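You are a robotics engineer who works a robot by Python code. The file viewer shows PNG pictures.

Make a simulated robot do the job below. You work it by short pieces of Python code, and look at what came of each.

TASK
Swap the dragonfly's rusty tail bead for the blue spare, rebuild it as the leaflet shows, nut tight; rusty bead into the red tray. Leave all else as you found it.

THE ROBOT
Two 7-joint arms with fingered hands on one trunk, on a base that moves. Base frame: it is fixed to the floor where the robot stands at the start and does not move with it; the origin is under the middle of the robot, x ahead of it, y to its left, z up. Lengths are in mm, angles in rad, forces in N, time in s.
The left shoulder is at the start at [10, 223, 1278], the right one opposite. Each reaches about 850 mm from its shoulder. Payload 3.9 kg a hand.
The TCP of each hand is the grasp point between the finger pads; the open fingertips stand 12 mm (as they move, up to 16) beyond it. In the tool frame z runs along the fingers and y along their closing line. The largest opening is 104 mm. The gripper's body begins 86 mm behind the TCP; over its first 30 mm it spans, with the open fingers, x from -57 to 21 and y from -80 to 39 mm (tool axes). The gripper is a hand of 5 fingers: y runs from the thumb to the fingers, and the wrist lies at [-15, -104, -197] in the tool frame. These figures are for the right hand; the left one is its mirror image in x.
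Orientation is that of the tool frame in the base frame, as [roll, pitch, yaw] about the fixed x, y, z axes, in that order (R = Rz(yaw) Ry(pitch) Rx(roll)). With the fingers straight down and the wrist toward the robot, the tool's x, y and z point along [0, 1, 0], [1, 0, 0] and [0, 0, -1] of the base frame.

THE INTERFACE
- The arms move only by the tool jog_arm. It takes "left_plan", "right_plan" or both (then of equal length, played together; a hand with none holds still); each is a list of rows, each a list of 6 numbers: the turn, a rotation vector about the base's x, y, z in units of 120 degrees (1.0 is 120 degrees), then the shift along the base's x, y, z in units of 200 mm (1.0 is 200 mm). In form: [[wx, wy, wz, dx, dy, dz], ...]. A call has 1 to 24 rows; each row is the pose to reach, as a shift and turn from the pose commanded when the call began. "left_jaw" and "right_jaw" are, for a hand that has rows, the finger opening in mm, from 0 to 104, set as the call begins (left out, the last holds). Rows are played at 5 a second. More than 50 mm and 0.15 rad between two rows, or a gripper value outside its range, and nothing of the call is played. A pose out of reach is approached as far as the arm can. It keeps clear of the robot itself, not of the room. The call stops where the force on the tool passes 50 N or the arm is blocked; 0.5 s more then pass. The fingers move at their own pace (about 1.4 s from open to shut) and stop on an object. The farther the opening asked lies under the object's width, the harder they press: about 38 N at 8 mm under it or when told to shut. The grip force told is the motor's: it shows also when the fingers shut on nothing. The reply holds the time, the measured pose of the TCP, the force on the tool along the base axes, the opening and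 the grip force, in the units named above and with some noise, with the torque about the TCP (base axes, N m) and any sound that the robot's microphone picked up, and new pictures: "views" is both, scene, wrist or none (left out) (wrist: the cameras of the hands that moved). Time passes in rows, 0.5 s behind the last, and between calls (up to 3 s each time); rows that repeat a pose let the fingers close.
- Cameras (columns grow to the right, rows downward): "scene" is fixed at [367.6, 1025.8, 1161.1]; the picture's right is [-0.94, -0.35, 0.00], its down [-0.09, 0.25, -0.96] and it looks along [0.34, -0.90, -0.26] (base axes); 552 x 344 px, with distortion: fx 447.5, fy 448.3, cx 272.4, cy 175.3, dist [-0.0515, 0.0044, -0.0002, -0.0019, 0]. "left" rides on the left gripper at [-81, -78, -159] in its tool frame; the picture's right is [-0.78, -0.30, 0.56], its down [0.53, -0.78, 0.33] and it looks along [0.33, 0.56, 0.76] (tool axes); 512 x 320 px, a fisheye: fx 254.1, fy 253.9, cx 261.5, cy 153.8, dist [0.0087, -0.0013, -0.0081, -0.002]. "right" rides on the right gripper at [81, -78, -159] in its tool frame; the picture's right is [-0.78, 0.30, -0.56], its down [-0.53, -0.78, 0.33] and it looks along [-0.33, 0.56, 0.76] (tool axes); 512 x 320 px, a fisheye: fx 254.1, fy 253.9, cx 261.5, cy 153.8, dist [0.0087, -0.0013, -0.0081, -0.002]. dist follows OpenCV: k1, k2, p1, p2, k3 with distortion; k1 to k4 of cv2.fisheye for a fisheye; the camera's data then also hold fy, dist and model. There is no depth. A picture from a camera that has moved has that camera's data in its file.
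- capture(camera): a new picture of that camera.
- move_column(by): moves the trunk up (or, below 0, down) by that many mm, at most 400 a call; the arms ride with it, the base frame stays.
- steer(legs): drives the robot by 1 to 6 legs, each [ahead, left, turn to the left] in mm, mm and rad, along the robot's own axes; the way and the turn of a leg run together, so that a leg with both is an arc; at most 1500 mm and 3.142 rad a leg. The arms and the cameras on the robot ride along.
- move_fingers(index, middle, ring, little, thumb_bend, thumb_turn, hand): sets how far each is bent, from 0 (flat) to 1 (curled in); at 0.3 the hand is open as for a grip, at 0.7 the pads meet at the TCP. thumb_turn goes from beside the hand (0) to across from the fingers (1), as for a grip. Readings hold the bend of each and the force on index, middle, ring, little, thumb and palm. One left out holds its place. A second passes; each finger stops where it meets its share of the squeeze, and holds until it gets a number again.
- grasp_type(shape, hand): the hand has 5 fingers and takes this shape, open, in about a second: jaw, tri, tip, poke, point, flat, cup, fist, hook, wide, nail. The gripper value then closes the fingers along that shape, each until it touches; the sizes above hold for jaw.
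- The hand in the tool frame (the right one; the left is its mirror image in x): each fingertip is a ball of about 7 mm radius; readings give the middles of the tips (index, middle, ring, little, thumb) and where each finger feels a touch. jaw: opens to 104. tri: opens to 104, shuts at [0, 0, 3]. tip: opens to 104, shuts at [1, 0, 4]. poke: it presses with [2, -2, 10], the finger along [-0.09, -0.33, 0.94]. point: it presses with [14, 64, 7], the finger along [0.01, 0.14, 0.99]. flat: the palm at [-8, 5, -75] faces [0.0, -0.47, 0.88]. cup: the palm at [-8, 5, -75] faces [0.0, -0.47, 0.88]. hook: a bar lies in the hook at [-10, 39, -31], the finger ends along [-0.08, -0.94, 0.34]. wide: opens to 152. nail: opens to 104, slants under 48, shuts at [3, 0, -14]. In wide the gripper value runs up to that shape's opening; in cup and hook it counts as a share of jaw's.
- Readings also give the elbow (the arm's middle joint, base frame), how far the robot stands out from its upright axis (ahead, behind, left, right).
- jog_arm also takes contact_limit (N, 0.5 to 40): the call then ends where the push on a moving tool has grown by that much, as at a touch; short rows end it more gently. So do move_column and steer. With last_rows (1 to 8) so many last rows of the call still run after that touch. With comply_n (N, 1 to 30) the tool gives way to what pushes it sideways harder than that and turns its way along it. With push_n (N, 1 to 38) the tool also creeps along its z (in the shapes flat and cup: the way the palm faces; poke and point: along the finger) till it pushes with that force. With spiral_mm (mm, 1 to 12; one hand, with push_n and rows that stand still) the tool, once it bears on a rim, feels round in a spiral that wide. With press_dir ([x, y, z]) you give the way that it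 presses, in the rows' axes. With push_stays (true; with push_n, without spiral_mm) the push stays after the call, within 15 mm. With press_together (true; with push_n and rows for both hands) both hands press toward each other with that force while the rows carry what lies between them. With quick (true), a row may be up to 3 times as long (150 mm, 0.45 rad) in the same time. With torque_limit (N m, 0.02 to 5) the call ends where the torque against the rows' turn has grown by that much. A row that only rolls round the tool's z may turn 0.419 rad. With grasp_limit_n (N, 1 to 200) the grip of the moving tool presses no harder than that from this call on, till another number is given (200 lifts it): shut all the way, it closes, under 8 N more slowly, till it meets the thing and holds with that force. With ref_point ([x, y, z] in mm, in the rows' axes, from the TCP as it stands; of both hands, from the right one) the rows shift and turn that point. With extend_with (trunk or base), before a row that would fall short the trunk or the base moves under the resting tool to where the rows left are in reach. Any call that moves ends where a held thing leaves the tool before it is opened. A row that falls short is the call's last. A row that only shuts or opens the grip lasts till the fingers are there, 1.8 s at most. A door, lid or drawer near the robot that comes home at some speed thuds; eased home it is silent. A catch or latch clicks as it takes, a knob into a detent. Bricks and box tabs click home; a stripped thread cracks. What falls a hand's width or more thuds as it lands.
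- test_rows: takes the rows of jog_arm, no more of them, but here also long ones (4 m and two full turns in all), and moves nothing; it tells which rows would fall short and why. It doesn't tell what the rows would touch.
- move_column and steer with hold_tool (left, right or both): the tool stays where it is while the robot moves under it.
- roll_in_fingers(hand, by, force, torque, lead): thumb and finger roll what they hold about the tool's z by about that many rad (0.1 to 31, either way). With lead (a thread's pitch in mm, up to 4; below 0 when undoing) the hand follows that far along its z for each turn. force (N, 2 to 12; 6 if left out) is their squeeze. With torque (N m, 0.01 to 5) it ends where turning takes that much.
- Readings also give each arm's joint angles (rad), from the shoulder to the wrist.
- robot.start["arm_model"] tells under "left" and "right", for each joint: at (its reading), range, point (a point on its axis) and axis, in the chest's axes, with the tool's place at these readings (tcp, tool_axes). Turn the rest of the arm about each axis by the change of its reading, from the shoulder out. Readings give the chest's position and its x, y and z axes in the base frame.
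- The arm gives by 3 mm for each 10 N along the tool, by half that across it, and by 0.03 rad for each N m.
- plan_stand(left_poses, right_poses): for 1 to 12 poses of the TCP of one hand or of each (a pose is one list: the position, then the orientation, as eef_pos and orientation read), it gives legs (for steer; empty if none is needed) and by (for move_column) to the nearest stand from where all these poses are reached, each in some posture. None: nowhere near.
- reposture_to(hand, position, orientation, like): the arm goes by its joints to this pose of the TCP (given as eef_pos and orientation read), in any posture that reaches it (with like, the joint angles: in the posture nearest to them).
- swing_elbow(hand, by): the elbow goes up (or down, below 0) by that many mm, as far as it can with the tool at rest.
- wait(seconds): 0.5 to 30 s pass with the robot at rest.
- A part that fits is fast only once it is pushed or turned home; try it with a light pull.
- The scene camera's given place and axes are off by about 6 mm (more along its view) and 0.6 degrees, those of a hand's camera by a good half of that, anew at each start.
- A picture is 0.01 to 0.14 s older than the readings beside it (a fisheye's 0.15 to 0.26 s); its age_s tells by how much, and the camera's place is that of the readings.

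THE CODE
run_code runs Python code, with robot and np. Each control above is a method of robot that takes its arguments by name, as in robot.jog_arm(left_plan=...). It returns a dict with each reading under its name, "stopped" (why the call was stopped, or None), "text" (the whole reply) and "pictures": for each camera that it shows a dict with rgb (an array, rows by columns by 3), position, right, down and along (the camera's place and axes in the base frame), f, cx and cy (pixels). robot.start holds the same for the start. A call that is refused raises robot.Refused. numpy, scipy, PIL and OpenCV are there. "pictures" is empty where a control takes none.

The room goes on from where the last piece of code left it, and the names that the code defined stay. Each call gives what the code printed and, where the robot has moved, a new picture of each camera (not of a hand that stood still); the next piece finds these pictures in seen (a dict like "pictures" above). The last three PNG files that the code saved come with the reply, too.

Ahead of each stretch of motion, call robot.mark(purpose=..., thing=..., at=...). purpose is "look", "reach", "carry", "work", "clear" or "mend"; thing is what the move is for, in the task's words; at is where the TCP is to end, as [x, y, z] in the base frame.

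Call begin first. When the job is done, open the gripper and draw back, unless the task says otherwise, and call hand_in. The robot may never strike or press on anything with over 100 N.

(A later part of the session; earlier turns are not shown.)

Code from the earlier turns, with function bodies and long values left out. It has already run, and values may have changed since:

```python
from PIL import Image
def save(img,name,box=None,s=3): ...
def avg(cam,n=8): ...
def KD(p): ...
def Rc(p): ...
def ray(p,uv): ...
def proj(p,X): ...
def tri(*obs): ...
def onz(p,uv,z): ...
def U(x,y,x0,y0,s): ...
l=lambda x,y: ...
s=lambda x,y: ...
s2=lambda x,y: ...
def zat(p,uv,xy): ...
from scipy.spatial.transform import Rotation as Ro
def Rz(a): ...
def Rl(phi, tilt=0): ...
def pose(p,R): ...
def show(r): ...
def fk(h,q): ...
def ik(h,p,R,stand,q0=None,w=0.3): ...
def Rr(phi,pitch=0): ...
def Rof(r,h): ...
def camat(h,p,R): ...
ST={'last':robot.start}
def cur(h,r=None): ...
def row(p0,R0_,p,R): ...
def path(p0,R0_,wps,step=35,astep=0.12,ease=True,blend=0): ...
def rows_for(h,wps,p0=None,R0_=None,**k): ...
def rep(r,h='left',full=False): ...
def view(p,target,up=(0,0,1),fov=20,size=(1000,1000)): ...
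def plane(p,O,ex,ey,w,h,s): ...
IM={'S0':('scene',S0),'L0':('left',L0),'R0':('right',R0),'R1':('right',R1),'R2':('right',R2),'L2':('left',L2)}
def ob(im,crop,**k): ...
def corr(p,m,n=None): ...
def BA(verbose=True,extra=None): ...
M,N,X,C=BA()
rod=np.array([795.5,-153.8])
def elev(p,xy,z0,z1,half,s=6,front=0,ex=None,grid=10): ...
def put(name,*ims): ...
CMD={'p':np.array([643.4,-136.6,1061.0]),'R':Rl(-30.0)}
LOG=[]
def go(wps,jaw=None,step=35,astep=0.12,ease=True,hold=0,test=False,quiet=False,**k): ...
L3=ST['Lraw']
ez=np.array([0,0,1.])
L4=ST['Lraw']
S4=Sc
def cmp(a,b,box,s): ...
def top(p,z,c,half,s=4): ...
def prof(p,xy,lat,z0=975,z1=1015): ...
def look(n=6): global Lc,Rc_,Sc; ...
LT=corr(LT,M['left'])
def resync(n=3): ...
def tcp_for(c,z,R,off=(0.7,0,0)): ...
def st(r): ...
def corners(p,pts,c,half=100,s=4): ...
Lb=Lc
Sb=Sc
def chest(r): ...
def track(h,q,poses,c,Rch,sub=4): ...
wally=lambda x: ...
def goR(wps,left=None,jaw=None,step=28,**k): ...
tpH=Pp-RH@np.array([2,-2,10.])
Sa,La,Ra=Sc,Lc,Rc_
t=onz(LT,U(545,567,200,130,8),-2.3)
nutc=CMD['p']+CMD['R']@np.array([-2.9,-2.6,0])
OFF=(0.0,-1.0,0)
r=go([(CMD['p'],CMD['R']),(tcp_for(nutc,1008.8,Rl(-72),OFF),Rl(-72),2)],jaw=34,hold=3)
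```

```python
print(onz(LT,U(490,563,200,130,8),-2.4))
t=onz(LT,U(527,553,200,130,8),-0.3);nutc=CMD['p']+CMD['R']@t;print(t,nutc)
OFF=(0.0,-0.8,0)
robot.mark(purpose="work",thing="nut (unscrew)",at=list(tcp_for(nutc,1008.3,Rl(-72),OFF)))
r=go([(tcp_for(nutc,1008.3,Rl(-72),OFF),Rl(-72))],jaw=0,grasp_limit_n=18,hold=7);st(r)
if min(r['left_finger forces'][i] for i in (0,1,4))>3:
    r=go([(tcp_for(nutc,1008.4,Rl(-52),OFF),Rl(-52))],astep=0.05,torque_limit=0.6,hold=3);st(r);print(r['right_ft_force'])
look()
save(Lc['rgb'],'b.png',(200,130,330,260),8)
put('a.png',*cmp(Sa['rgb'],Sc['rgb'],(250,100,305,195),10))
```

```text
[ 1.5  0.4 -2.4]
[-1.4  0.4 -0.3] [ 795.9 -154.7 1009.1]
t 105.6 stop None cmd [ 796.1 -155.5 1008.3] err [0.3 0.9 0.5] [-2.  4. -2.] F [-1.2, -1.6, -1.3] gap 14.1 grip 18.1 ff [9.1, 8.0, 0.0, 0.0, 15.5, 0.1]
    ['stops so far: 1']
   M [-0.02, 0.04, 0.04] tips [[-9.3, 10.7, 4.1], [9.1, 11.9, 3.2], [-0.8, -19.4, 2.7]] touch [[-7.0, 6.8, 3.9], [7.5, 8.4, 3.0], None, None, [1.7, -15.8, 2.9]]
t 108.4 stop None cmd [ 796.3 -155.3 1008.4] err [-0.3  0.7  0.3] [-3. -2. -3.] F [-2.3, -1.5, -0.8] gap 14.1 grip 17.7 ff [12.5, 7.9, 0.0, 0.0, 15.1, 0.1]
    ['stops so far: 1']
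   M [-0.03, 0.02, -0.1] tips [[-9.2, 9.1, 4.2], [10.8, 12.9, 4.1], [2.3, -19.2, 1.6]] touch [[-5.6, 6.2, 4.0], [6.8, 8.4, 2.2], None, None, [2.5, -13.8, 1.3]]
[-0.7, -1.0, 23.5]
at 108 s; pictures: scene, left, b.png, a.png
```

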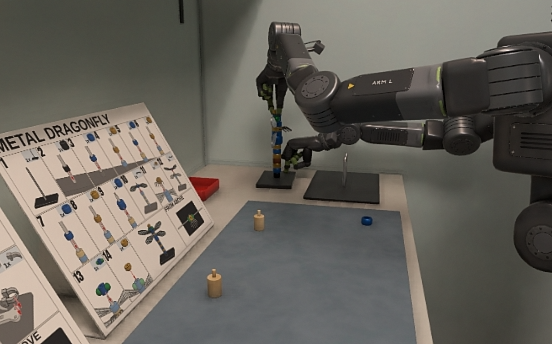

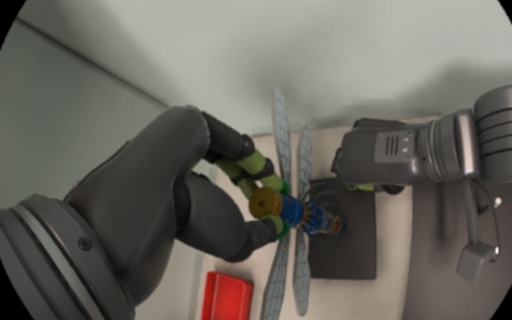

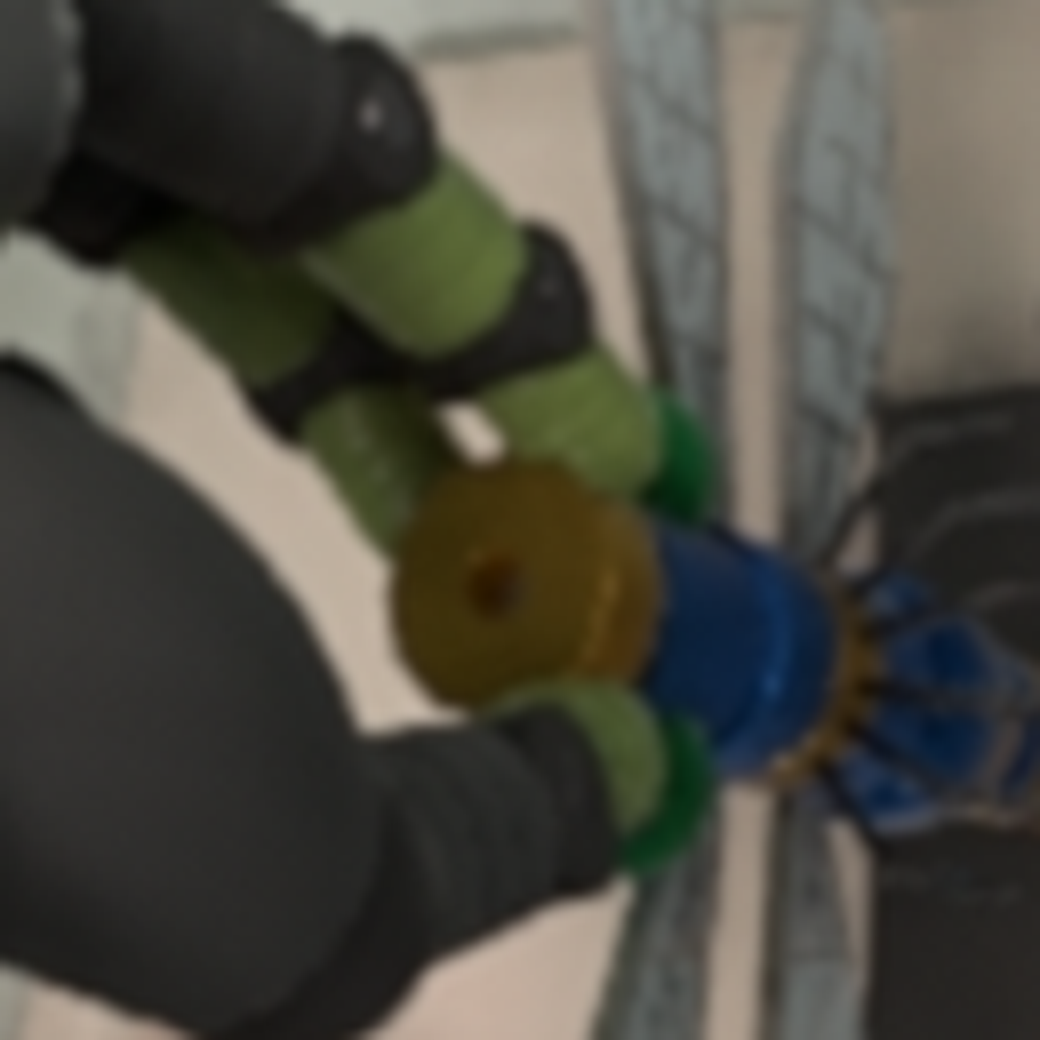

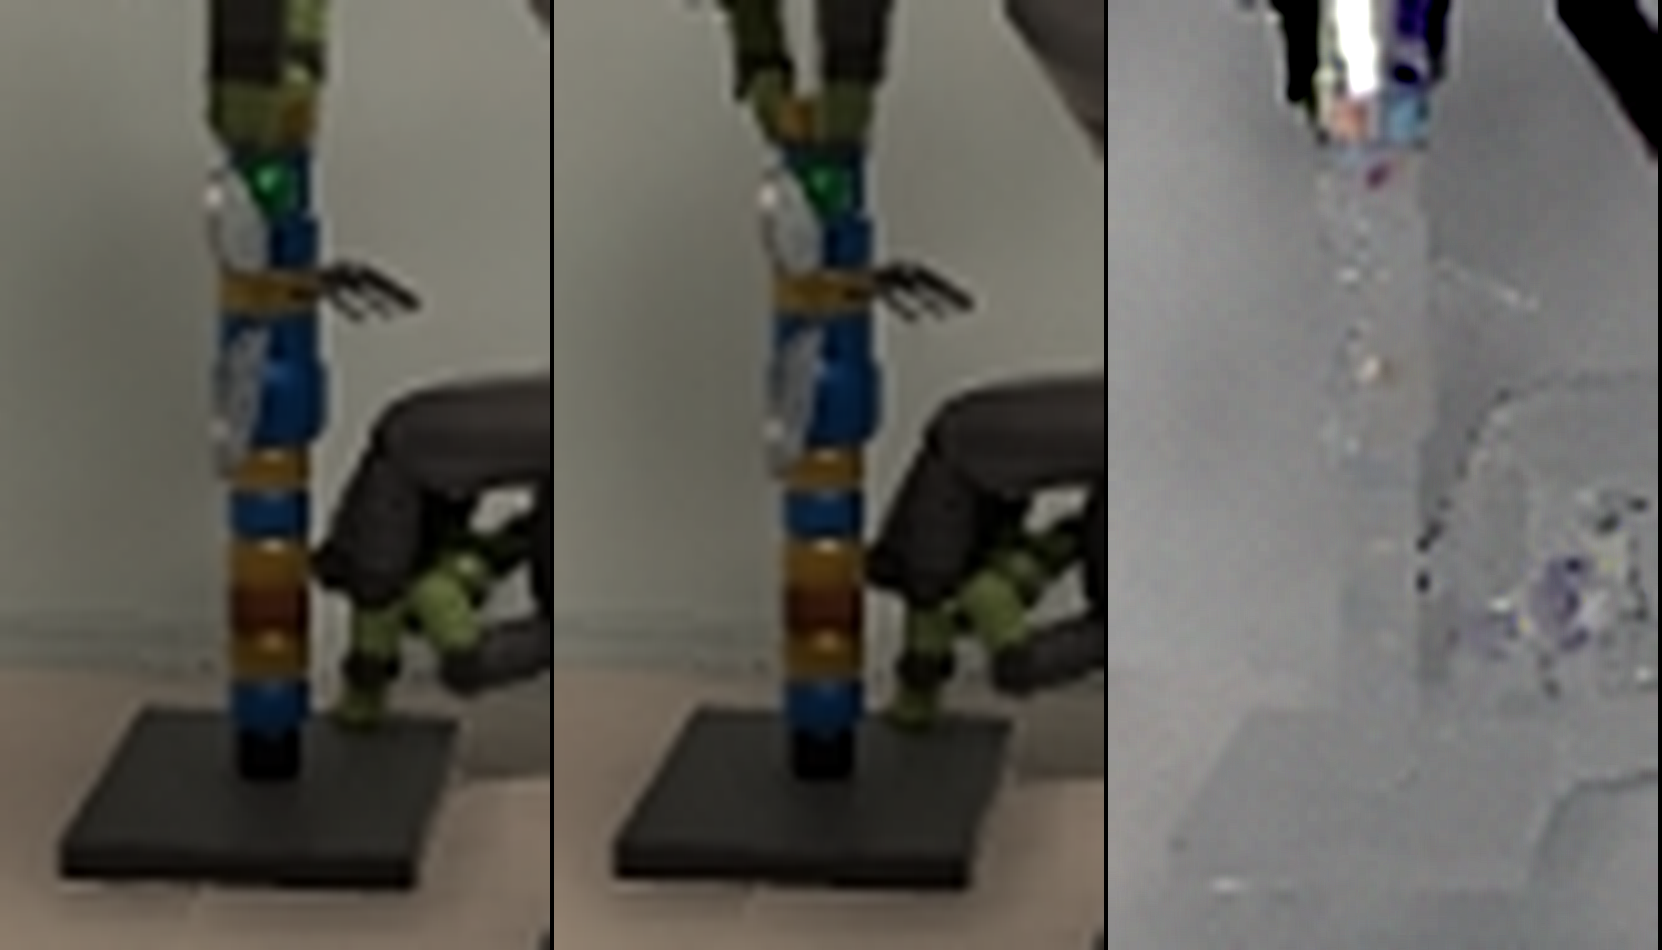

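```python
Lnow=corr(avg('left',16),M['left'])
def nut_top(p,uv,z=1009.0,half=17,s=16):
    c=onz(p,uv,z);return top(p,z,c,half,s),c
ims=[]
for p,uv in ((corr(L3,M['left']),U(634,652,170,100,6)),(corr(L4,M['left']),U(506,571,200,130,8)),(corr(IM['L6'][1],M['left']),U(603,584,200,130,8)),(Lb,U(481,542,220,170,8)),(La,U(545,567,200,130,8)),(Lnow,U(495,585,200,130,8))):
    im,c=nut_top(p,uv);ims.append(im)
Image.fromarray(np.vstack([np.hstack(ims[:3]),np.hstack(ims[3:])])).save('a.png')
```

```text
at 108 s; pictures: a.png
```

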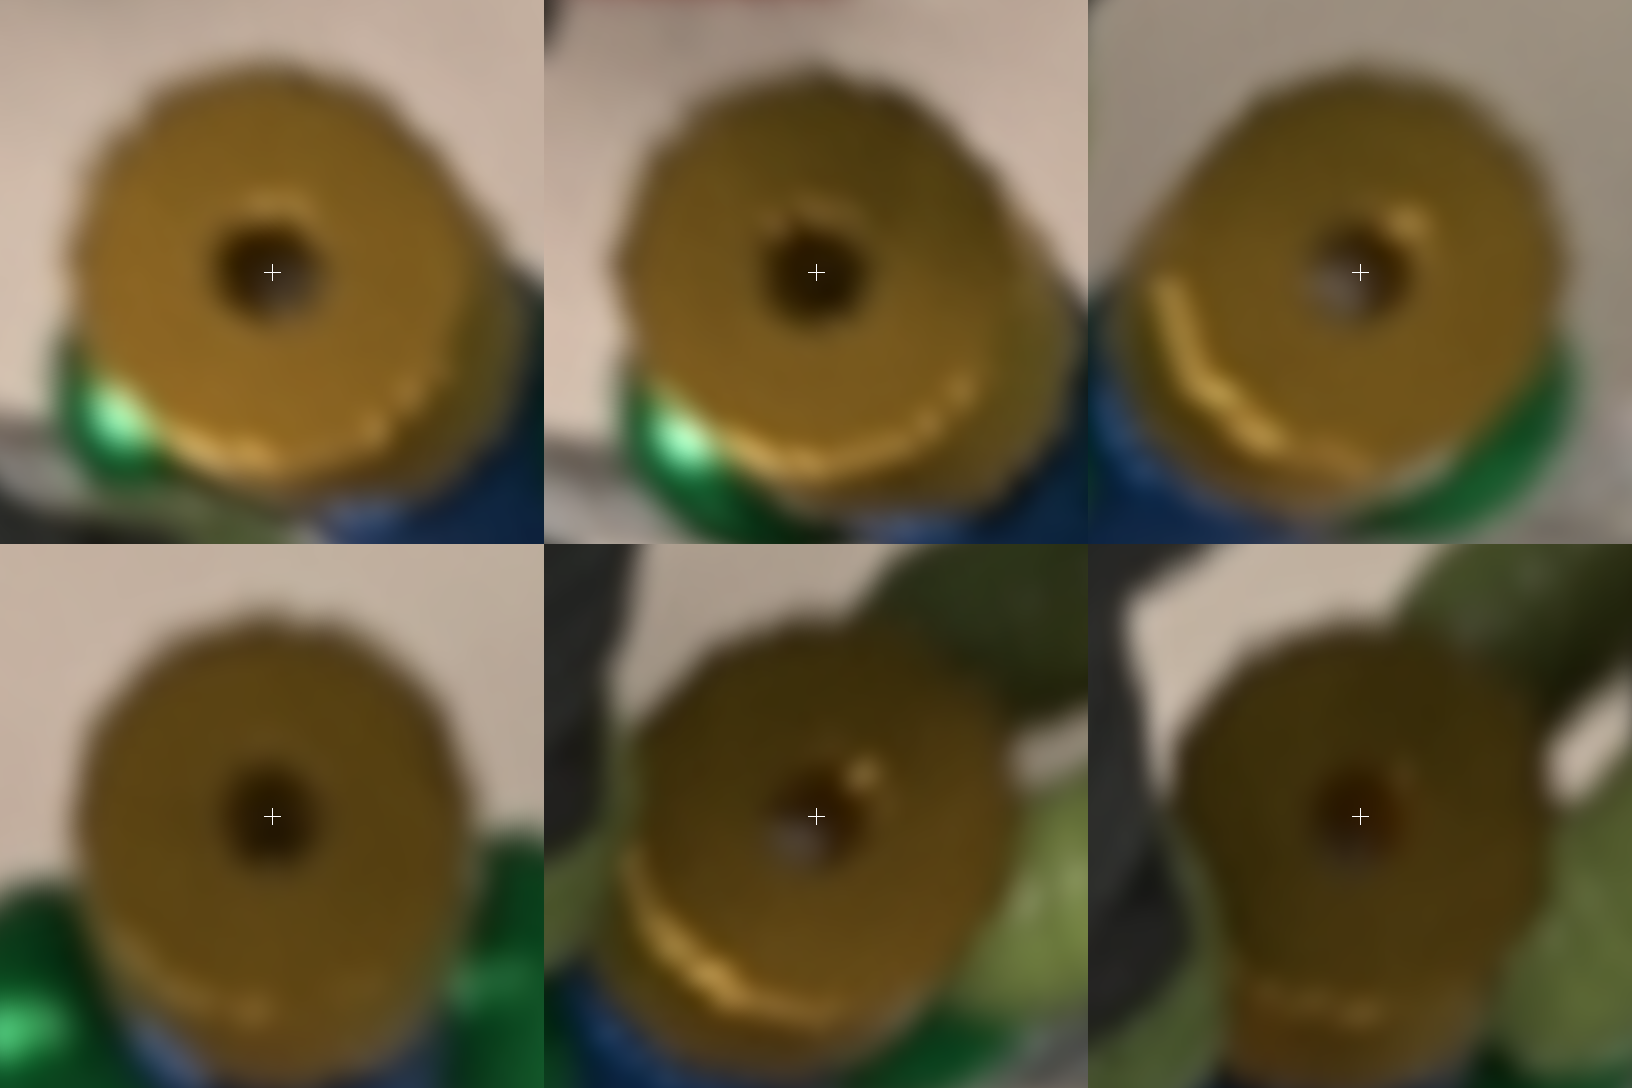

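```python
def circ(r):
    T=r.get('left_touch')
    if not T or any(T[i] is None for i in (0,1,4)): return None
    P=np.array([r['left_fingertips'][i][:2] for i in (0,1,4)]);A=2*(P[1:]-P[0]);b=(P[1:]**2).sum(1)-(P[0]**2).sum();c=np.linalg.solve(A,b)
    return c,np.linalg.norm(P[0]-c),np.degrees(np.arctan2(*(P-c).T[::-1]))
print(circ(r))
nutc=nutc+np.array([-0.4,-0.2,0])
for ph in (-35,-15):
    r=go([(tcp_for(nutc,1008.5,Rl(ph),OFF),Rl(ph))],astep=0.05,torque_limit=0.6,hold=2);st(r);print(r['right_ft_force'],circ(r))
    if r['stopped'] or abs(r['left_fingertips'][4][0])>4 or r['left_finger forces'][4]<5: break
look()
save(Lc['rgb'],'b.png',(200,130,330,260),8)
put('a.png',*cmp(Sa['rgb'],Sc['rgb'],(250,100,305,195),10))
```

```text
(array([ 3.3, -2.3]), np.float64(16.93475255254663), array([137.7,  63.8, -93.5]))
t 110.7 stop None cmd [ 796.1 -155.4 1008.5] err [2.  1.  0.2] [-5. -6. -1.] F [2.2, -1.8, 0.2] gap 14.7 grip 18.0 ff [11.9, 10.0, 0.0, 0.0, 14.1, 0.1]
    ['stops so far: 1']
   M [-0.01, -0.02, -0.04] tips [[-7.9, 11.0, 3.8], [10.7, 10.4, 2.9], [-6.0, -18.6, 2.0]] touch [[-6.4, 7.7, 3.6], [8.7, 7.4, 2.9], None, None, [-5.5, -14.1, 1.7]]
[-4.4, -1.1, 26.4] (array([ 0.9, -3.3]), np.float64(16.810343342141287), array([ 121.8,   54.5, -114.4]))
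at 111 s; pictures: scene, left, b.png, a.png
```

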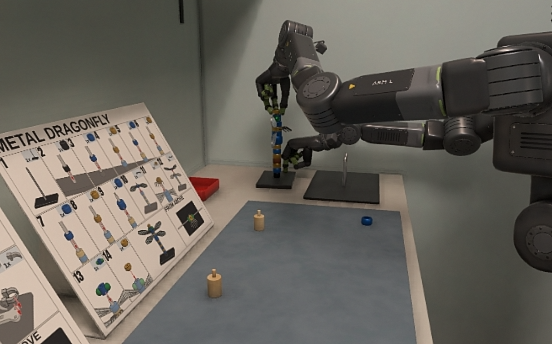

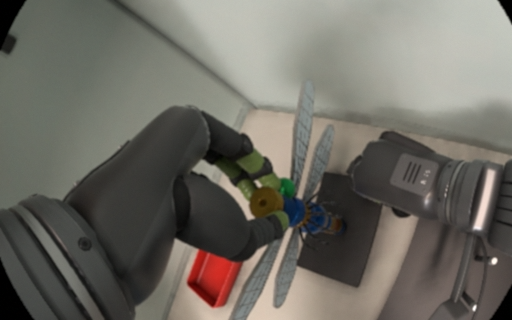

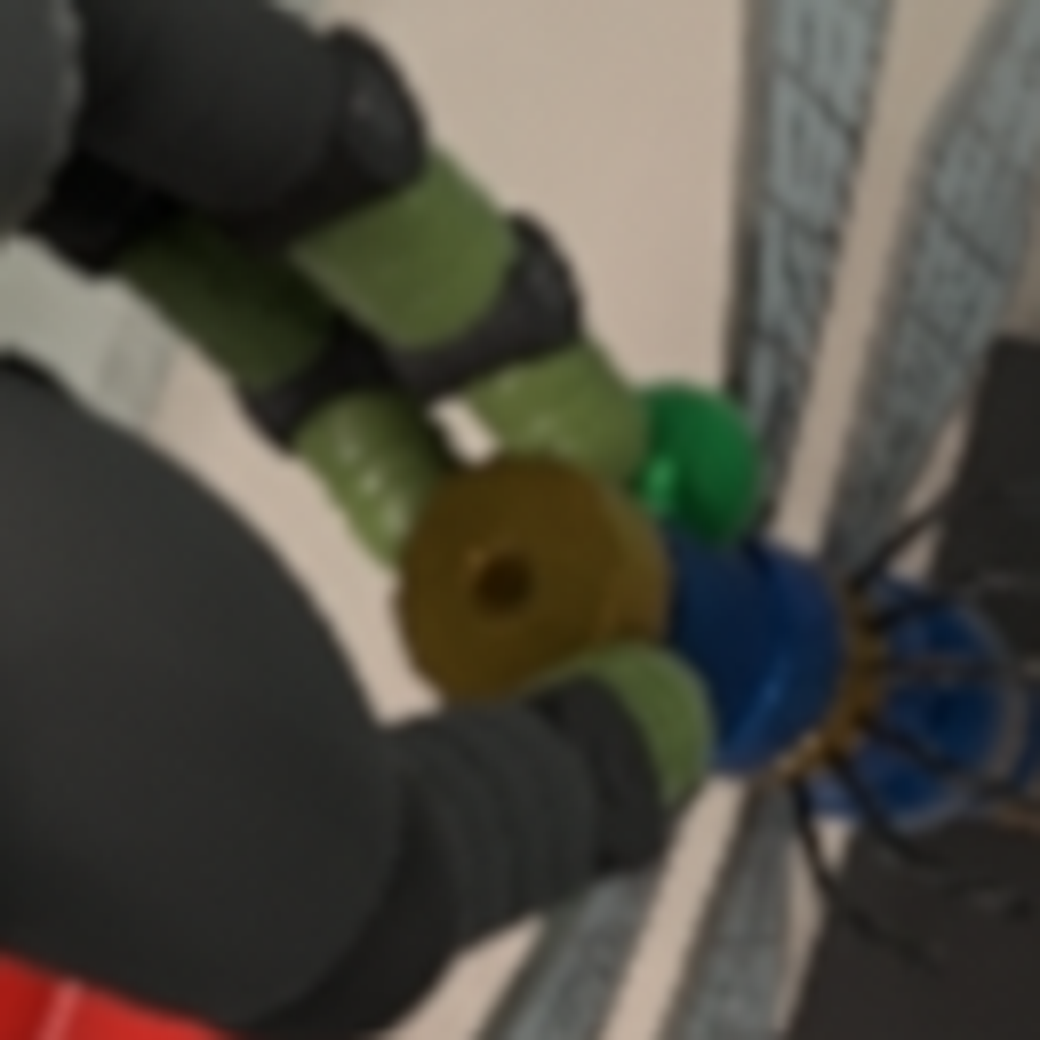

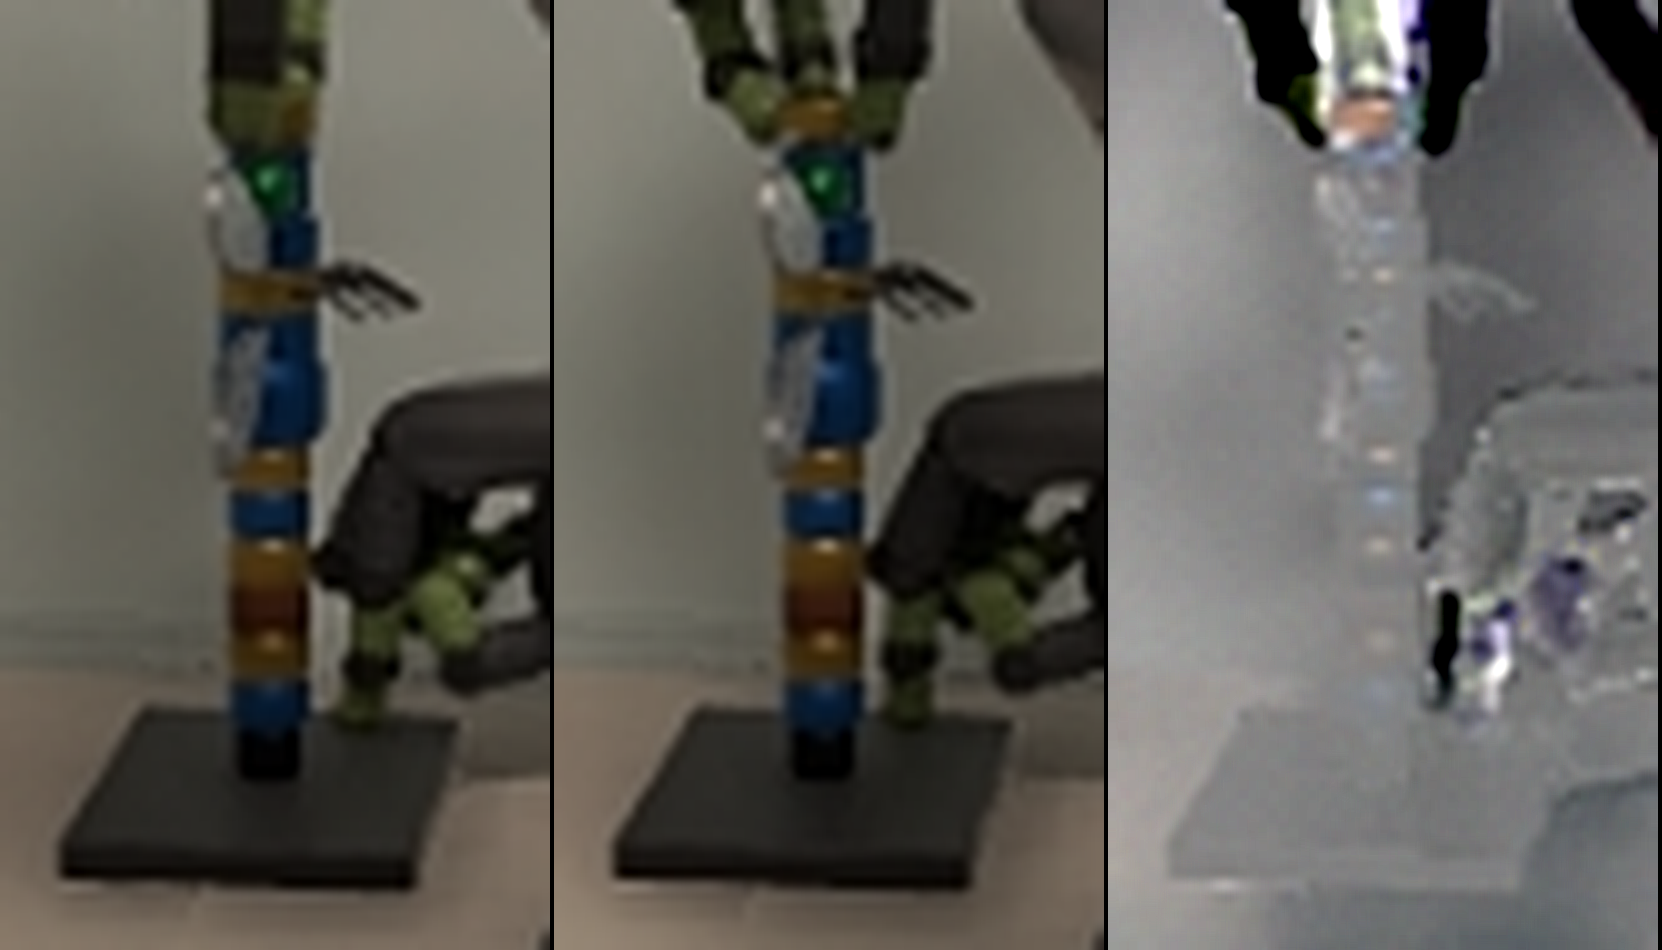

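```python
nutc=nutc+np.array([-0.2,0.3,0])
r=go([(tcp_for(nutc,1008.6,Rl(-35),OFF),Rl(-35))],jaw=0,grasp_limit_n=5,hold=1);st(r)
if r['left_finger forces'][4]>1.5 and not r['stopped']:
    r=go([(tcp_for(nutc,1008.8,Rl(20),OFF),Rl(20))],astep=0.09,torque_limit=0.3);st(r);print(r['right_ft_force'],circ(r))
    r=go([(CMD['p'],CMD['R'])],jaw=36);st(r)
look(10)
save(Lc['rgb'],'b.png',(200,130,330,260),8)
put('a.png',elev(S4,rod,960,1040,40,s=10),elev(Sc,rod,960,1040,40,s=10))
```

```text
t 111.7 stop None cmd [ 795.9 -155.1 1008.6] err [ 1.3  1.1 -0.5] [-5. -4.  3.] F [1.9, -3.0, 1.0] gap 15.2 grip 5.7 ff [3.9, 4.3, 0.0, 0.1, 4.6, 0.1]
    ['stops so far: 1']
   M [0.03, -0.02, 0.01] tips [[-8.7, 11.3, 4.4], [9.2, 13.3, 3.1], [-2.3, -19.6, 3.0]] touch [[-5.6, 7.1, 4.0], [8.3, 8.0, 3.3], None, None, [-1.3, -15.3, 3.1]]
t 114.6 stop None cmd [ 796.  -154.3 1008.8] err [1.5 0.8 0.1] [ 0. -9. -1.] F [3.9, -0.9, -0.1] gap 16.3 grip 5.4 ff [3.9, 4.6, 0.0, 0.0, 2.9, 0.0]
    ['stops so far: 1']
   M [0.01, 0.0, -0.02] tips [[-9.7, 11.4, 3.9], [9.1, 13.5, 3.9], [0.3, -20.2, 2.6]] touch [[-6.6, 7.2, 4.2], [7.4, 10.5, 4.2], None, None, [-0.5, -14.4, 4.0]]
[-0.3, -1.5, 24.1] (array([ 1.4, -2.5]), np.float64(17.752293587489547), array([128.6,  64.2, -93.4]))
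t 117.0 stop None cmd [ 796.  -154.3 1008.8] err [1.3 1.7 1.2] [ 0. -9. -1.] F [0.1, 0.4, 0.5] gap 36.6 grip 0.0 ff [0.0, 0.1, 0.0, 0.0, 0.0, 0.1]
    ['stops so far: 1']
   M [0.01, -0.01, 0.0] tips [[-8.7, 25.2, 3.8], [9.2, 23.1, 2.9], [-0.8, -26.3, 2.6]] touch None
at 117 s; pictures: scene, left, b.png, a.png
```

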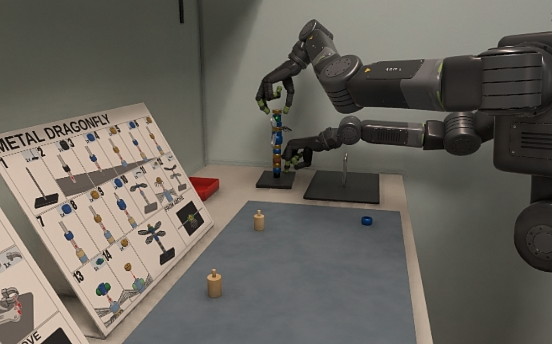

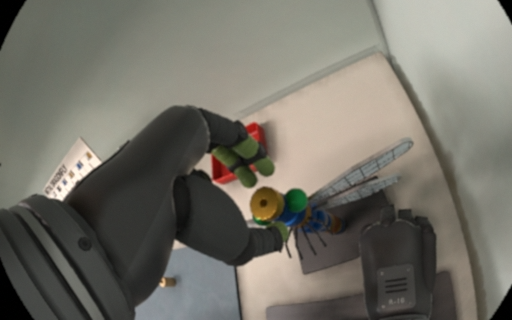

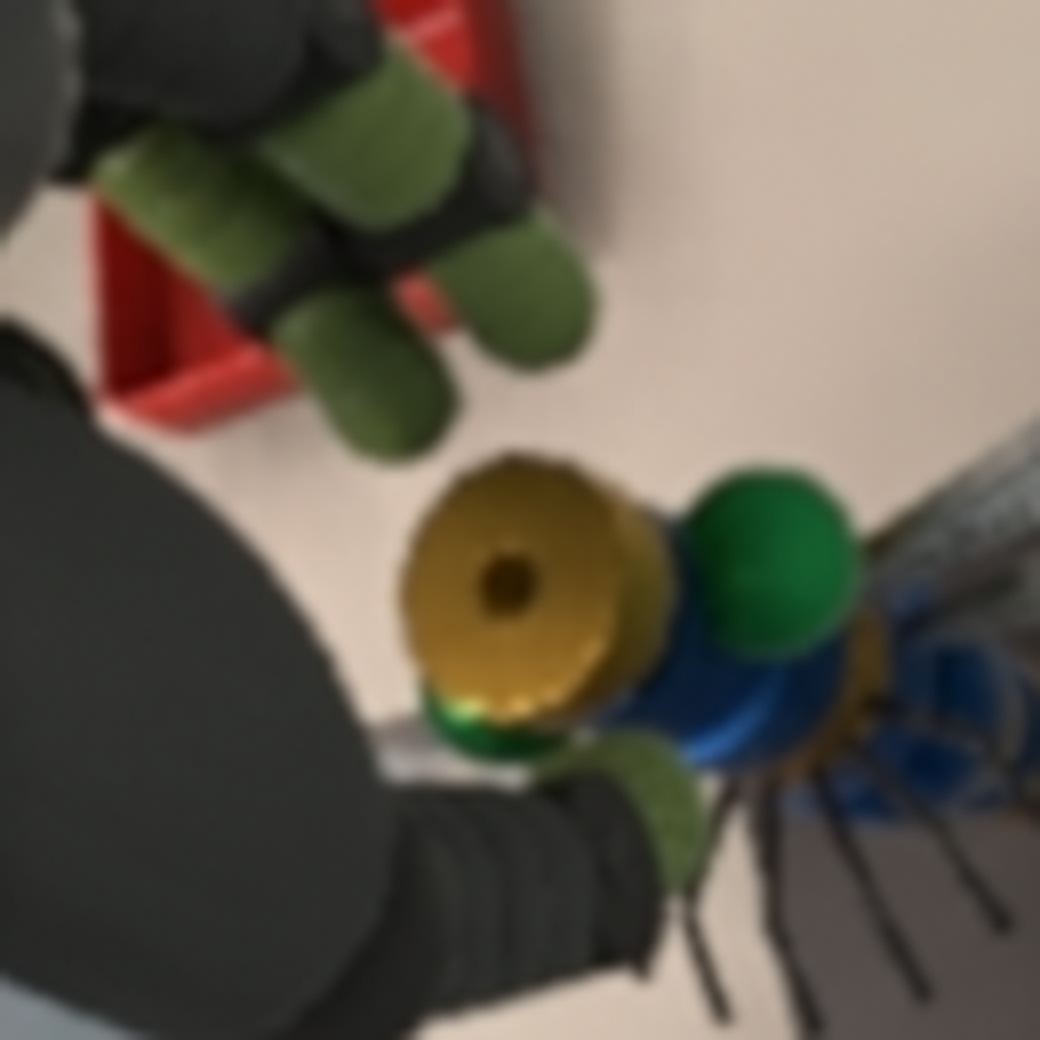

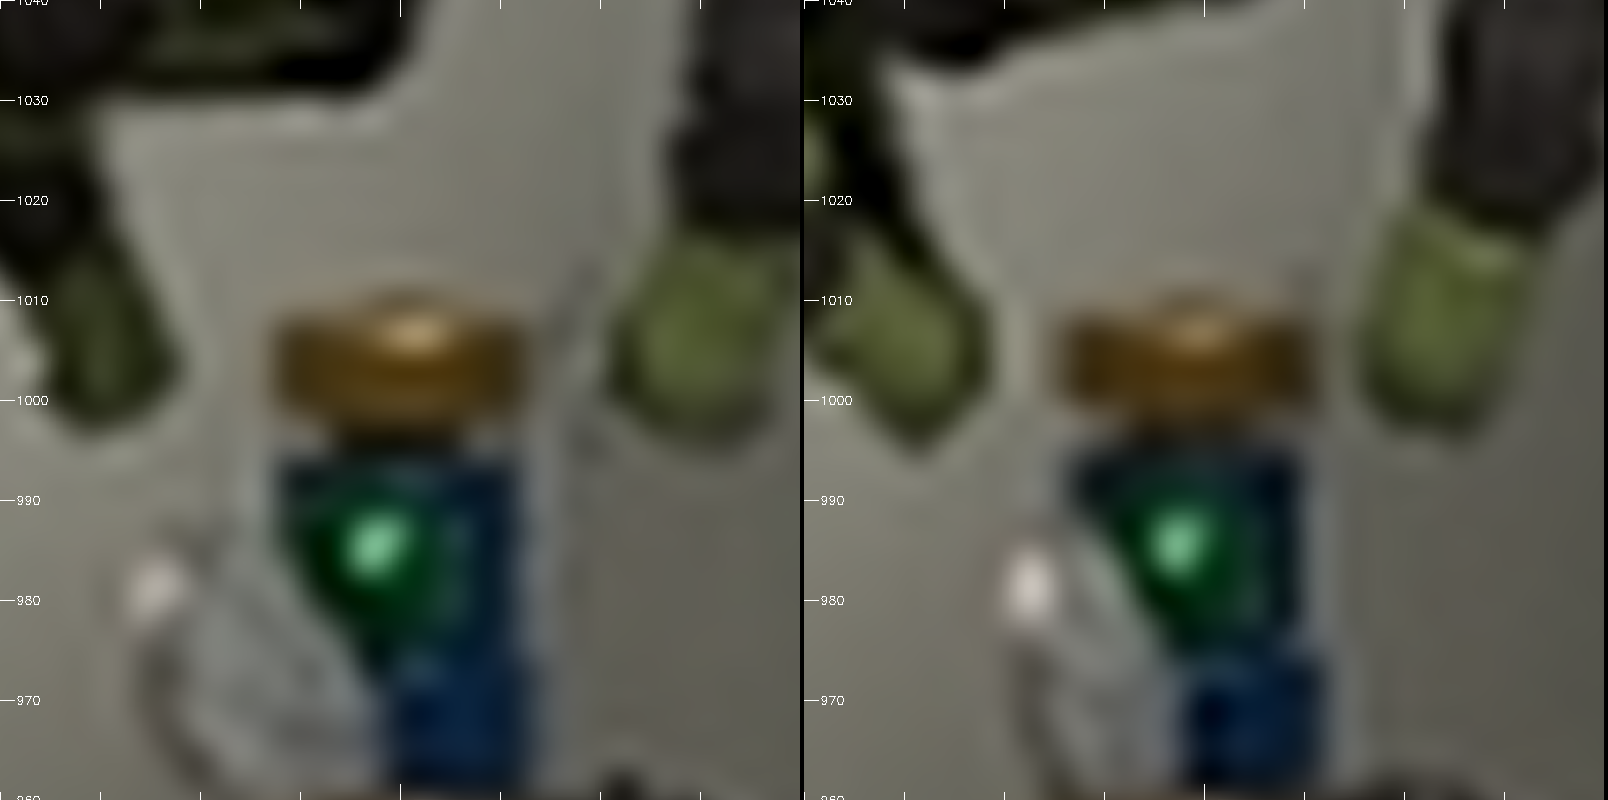

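```python
def gold_z(S,z0=994,z1=1030):
    zs=np.arange(z0,z1,0.25);d=rod-S['position'][:2];d/=np.linalg.norm(d);ex=np.array([d[1],-d[0],0])
    im=plane(S,np.array([*rod,z1])-ex*25,ex,-ez,50,z1-z0,4).astype(float)
    g=np.clip((im[...,0]-im[...,1])/(im.sum(2)+20)-0.03,0,None)
    zz=z1-np.arange(im.shape[0])/4;xx=np.arange(im.shape[1])/4-25
    return round(float((g.sum(1)*zz).sum()/g.sum()),2),round(float((g.sum(0)*xx).sum()/g.sum()),2)
print(gold_z(S4),gold_z(Sb),gold_z(Sc))
t=onz(LT,U(510,583,200,130,8),0);nutc=CMD['p']+CMD['R']@t;print(t,nutc)
OFF=(0.3,-1.8,0)
def rowsgo(pts,**k):
    rw=[row(CMD['p'],CMD['R'],p,R) for p,R in pts];assert len(rw)<=24,len(rw)
    r=robot.jog_arm(left_plan=rw,**k);p,R=cur('left',r);ST['last']=r
    if r['stopped'] or 'push_n' in k: CMD['p'],CMD['R']=p,R
    else: CMD['p'],CMD['R']=pts[-1]
    LOG.append((r['time_s'],CMD['p'].copy(),p-CMD['p'],Ro.from_matrix(R@CMD['R'].T).as_rotvec()*1000,r['left_joint angles']))
    return r
def brief(r,tag=''):
    print(tag,'t',r['time_s'],r['stopped'] or '','z',round(CMD['p'][2],1),'err',LOG[-1][2],'F',r['left_ft_force'],'Mz',r['left_moment'][2],'gap',r['left_finger_gap'],'ff',[r['left_finger forces'][i] for i in (0,1,4)],'thumb',r['left_fingertips'][4],'RF',r['right_ft_force'][2])
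def arc(a0,a1,z0,z1,da):
    n=int(np.ceil(abs(a1-a0)/da))+1;w=np.ones(n);w[0]=w[-1]=.5;ts=np.cumsum(w)/w.sum()
    return [(tcp_for(nutc,z0+(z1-z0)*t,Rl(a0+(a1-a0)*t),OFF),Rl(a0+(a1-a0)*t)) for t in ts]
A0,A1=-80,20
TURN={'deg':70}
def undo_stroke(z,rise=0.3):
    r=rowsgo([(CMD['p'],CMD['R'])]*2*(ST['last']['left_finger_gap']<30)+arc(A1,A0,CMD['p'][2],z,11),left_jaw=35)
    if r['stopped']: brief(r);return False
    r=rowsgo([(CMD['p'],CMD['R'])]*5+arc(A0,A1,z,z+rise,7),left_jaw=0,grasp_limit_n=5,torque_limit=0.3);brief(r)
    TURN['deg']+=A1-A0
    return not r['stopped'] and r['left_finger forces'][4]>1 and abs(r['left_fingertips'][4][0])<5
def scene(n=8):
    S=dict(C['S0']);S['rgb']=avg('scene',n)['rgb'];return S
z=1008.6
for i in range(4):
    ok=undo_stroke(z);z+=0.3
    Sx=scene();print('   nut',gold_z(Sx),TURN)
    if not ok: break
look(8)
save(Lc['rgb'],'b.png',(200,130,330,260),8)
put('a.png',elev(S4,rod,960,1040,40,s=10),elev(Sc,rod,960,1040,40,s=10))
```

```text
(1002.58, -0.03) (1002.41, -2.2) (1002.95, -2.09)
[ 1.5 -1.2  0. ] [ 794.4 -153.4 1008.8]
 t 125.3  z 1008.9 err [ 0.  -0.5  0.7] F [3.3, -4.0, 0.8] Mz 0.0 gap 16.8 ff [3.8, 3.0, 3.7] thumb [0.4, -18.9, 2.4] RF 23.1
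   nut (1003.18, -0.98) {'deg': 170}
 t 135.7  z 1009.2 err [ 0.7 -1.   1.1] F [2.8, -4.0, -0.3] Mz -0.04 gap 15.1 ff [4.9, 2.2, 4.1] thumb [-1.4, -18.0, 2.9] RF 23.8
   nut (1003.39, -1.41) {'deg': 270}
 t 145.9  z 1009.5 err [ 1.3 -0.4  1. ] F [3.8, -4.5, 1.5] Mz -0.04 gap 17.0 ff [2.9, 3.6, 4.1] thumb [0.0, -18.7, 2.5] RF 25.4
   nut (1003.55, -0.72) {'deg': 370}
 t 156.1  z 1009.8 err [1.5 0.5 0.3] F [2.8, -3.5, 0.5] Mz -0.06 gap 15.4 ff [3.1, 3.4, 4.6] thumb [-1.1, -19.5, 3.3] RF 24.5
   nut (1003.88, -1.25) {'deg': 470}
at 156 s; pictures: scene, left, b.png, a.png
```

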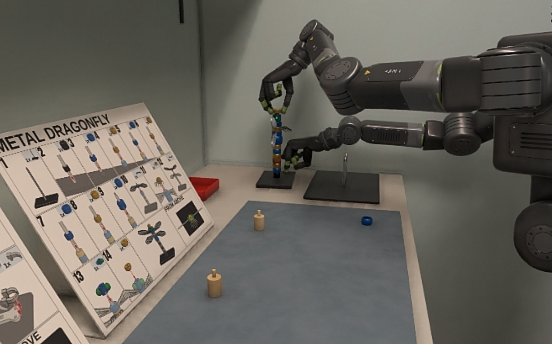

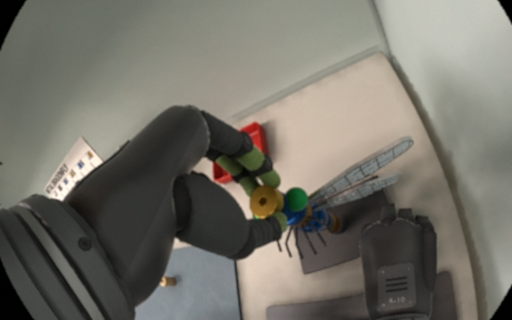

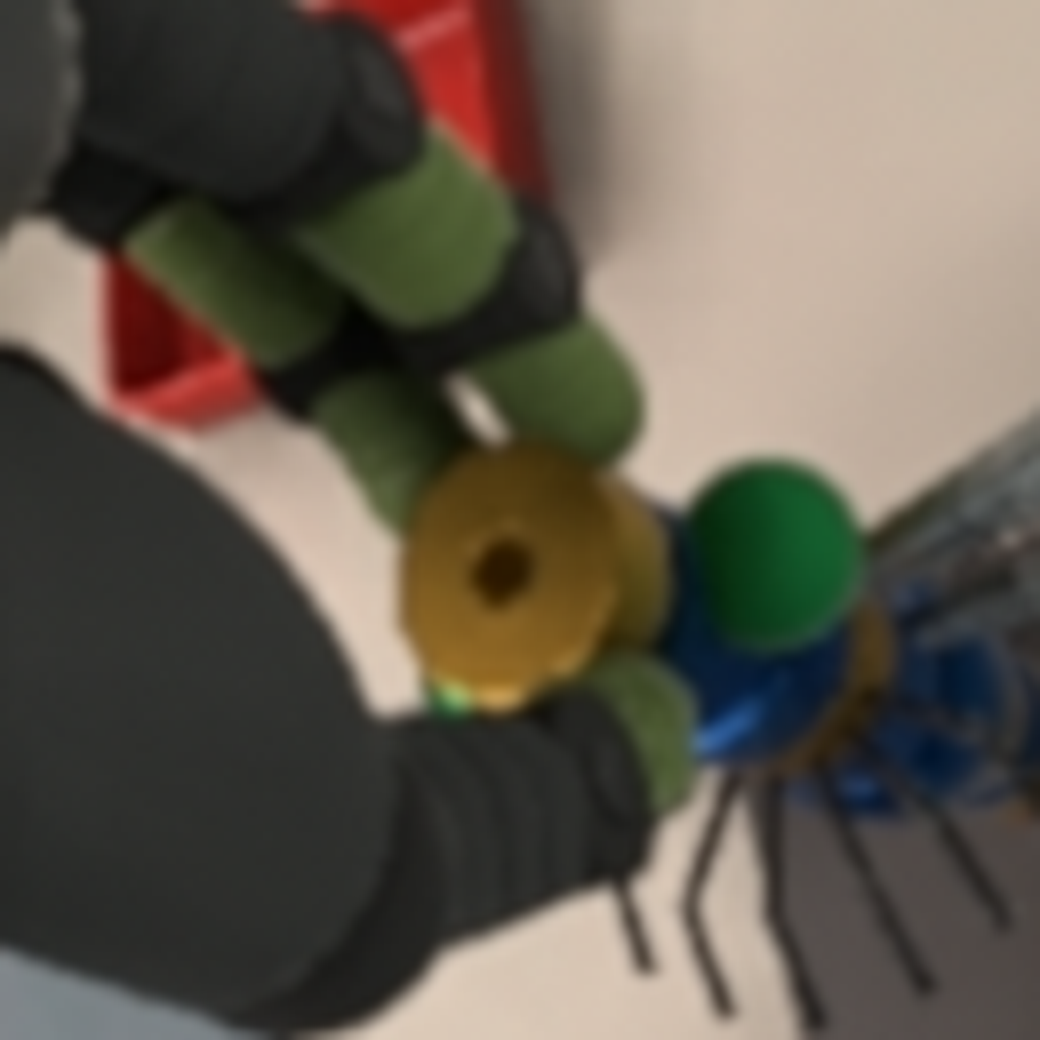

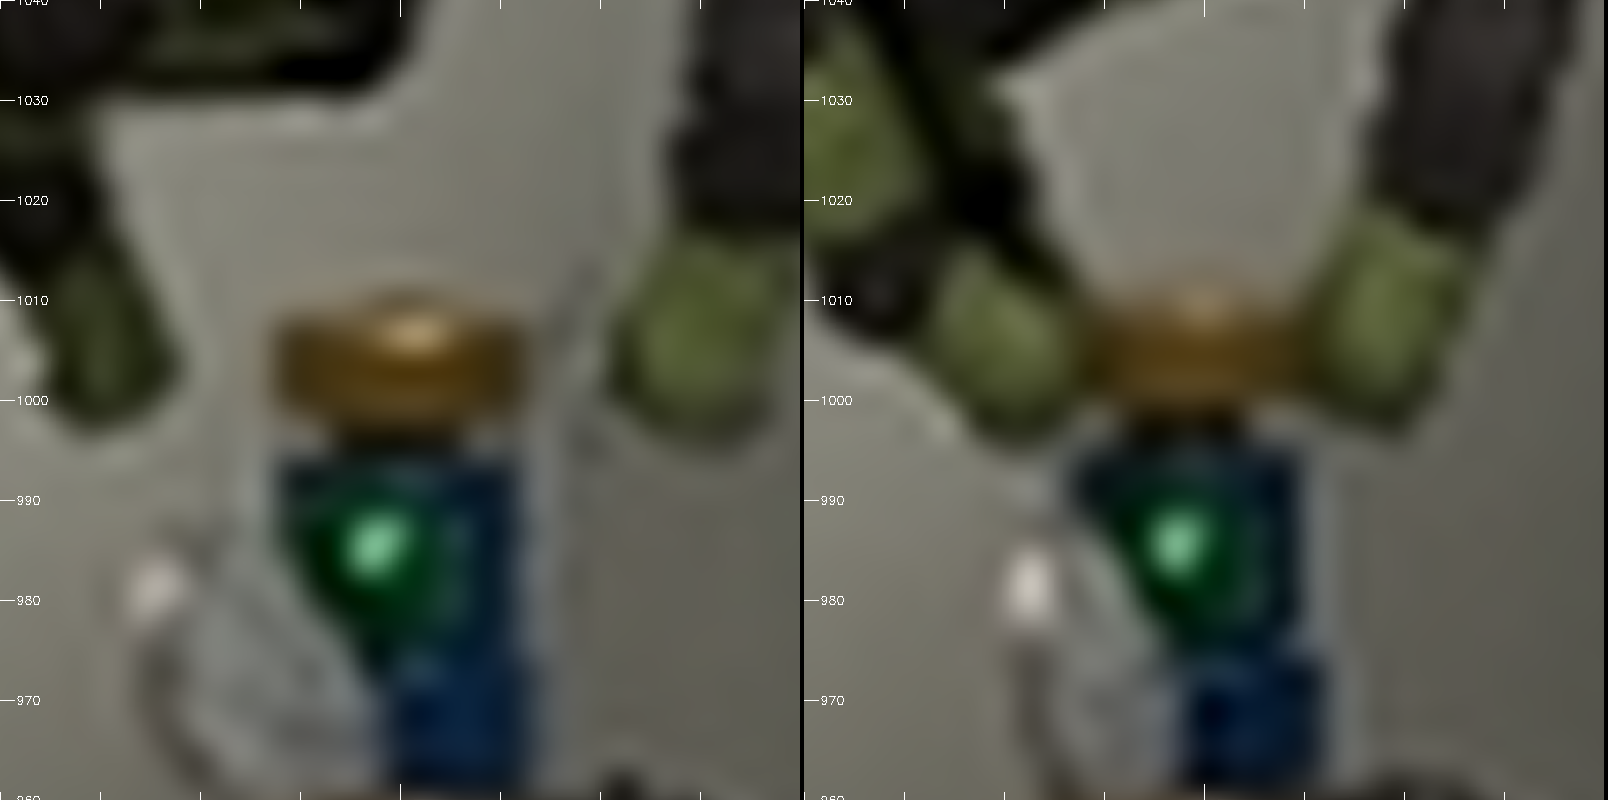

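```python
nutc=nutc+np.array([0.4,-0.7,0])
def undo_stroke(z,rise=0.28,pull=1.0):
    r=rowsgo([(CMD['p'],CMD['R'])]*2*(ST['last']['left_finger_gap']<30)+arc(A1,A0,CMD['p'][2],z,12.5),left_jaw=35)
    if r['stopped']: brief(r);return False
    pts=arc(A0,A1,z,z+rise,8.4)
    pts=pts[:-3]+[(p+ez*pull*k,R) for (p,R),k in zip(pts[-3:],(.35,.7,1))]
    r=rowsgo([(CMD['p'],CMD['R'])]*5+pts,left_jaw=0,grasp_limit_n=5,torque_limit=0.3);brief(r)
    TURN['deg']+=A1-A0
    return not r['stopped'] and r['left_finger forces'][4]>1 and abs(r['left_fingertips'][4][0])<5
gz=[1003.88];z=1009.7
for i in range(8):
    ok=undo_stroke(z);z+=0.27
    g=gold_z(scene(6));print('   nut',g,TURN);gz.append(g[0])
    if not ok or gz[-1]-gz[-2]>0.75: break
look(8)
save(Lc['rgb'],'b.png',(200,130,330,260),8)
put('a.png',elev(S4,rod,960,1040,40,s=10),elev(Sc,rod,960,1040,40,s=10))
```

```text
t 165.2  z 1011.0 err [ 1.   1.8 -0.1] F [4.5, -2.1, 0.3] Mz -0.03 gap 16.8 ff [3.5, 4.1, 3.8] thumb [-1.3, -20.1, 2.6] RF 25.4
   nut (1004.11, -0.96) {'deg': 570}
 t 175.3  z 1011.2 err [ 0.3  0.9 -0.8] F [4.5, -2.6, -1.4] Mz -0.06 gap 16.8 ff [4.3, 2.9, 3.1] thumb [-0.4, -20.4, 2.9] RF 25.0
   nut (1004.11, -0.97) {'deg': 670}
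 t 184.2  z 1011.5 err [-0.4  2.   0.2] F [2.2, -1.6, -0.7] Mz -0.06 gap 16.0 ff [3.6, 3.6, 3.3] thumb [-0.2, -20.0, 3.1] RF 25.4
   nut (1004.2, -0.26) {'deg': 770}
 t 192.5  z 1011.8 err [ 0.2  0.8 -0.3] F [2.3, -3.2, 0.4] Mz -0.01 gap 16.9 ff [4.7, 2.4, 4.3] thumb [-0.9, -17.9, 2.8] RF 25.5
   nut (1004.69, -0.97) {'deg': 870}
 t 201.5  z 1012.1 err [0.9 0.6 0.1] F [2.3, -3.6, -0.4] Mz -0.04 gap 17.1 ff [4.1, 2.7, 4.3] thumb [-0.9, -18.4, 2.5] RF 25.0
   nut (1004.64, -1.51) {'deg': 970}
 t 210.4  z 1012.3 err [ 0.1 -0.5 -0.3] F [4.4, -3.7, -0.5] Mz -0.05 gap 15.3 ff [3.7, 3.8, 3.8] thumb [-0.9, -20.0, 2.4] RF 24.7
   nut (1005.06, -0.94) {'deg': 1070}
 t 219.3  z 1012.6 err [ 0.1  0.  -0.9] F [2.4, -4.3, 0.1] Mz -0.01 gap 16.5 ff [4.0, 2.7, 4.0] thumb [-0.5, -19.1, 3.5] RF 24.5
   nut (1005.06, -0.99) {'deg': 1170}
 t 228.7  z 1012.9 err [-0.8  0.6  0.5] F [1.6, -1.9, -0.1] Mz -0.02 gap 17.5 ff [3.1, 2.3, 3.2] thumb [1.0, -19.6, 3.3] RF 25.7
   nut (1005.19, -1.04) {'deg': 1270}
at 229 s; pictures: scene, right, b.png, a.png
```

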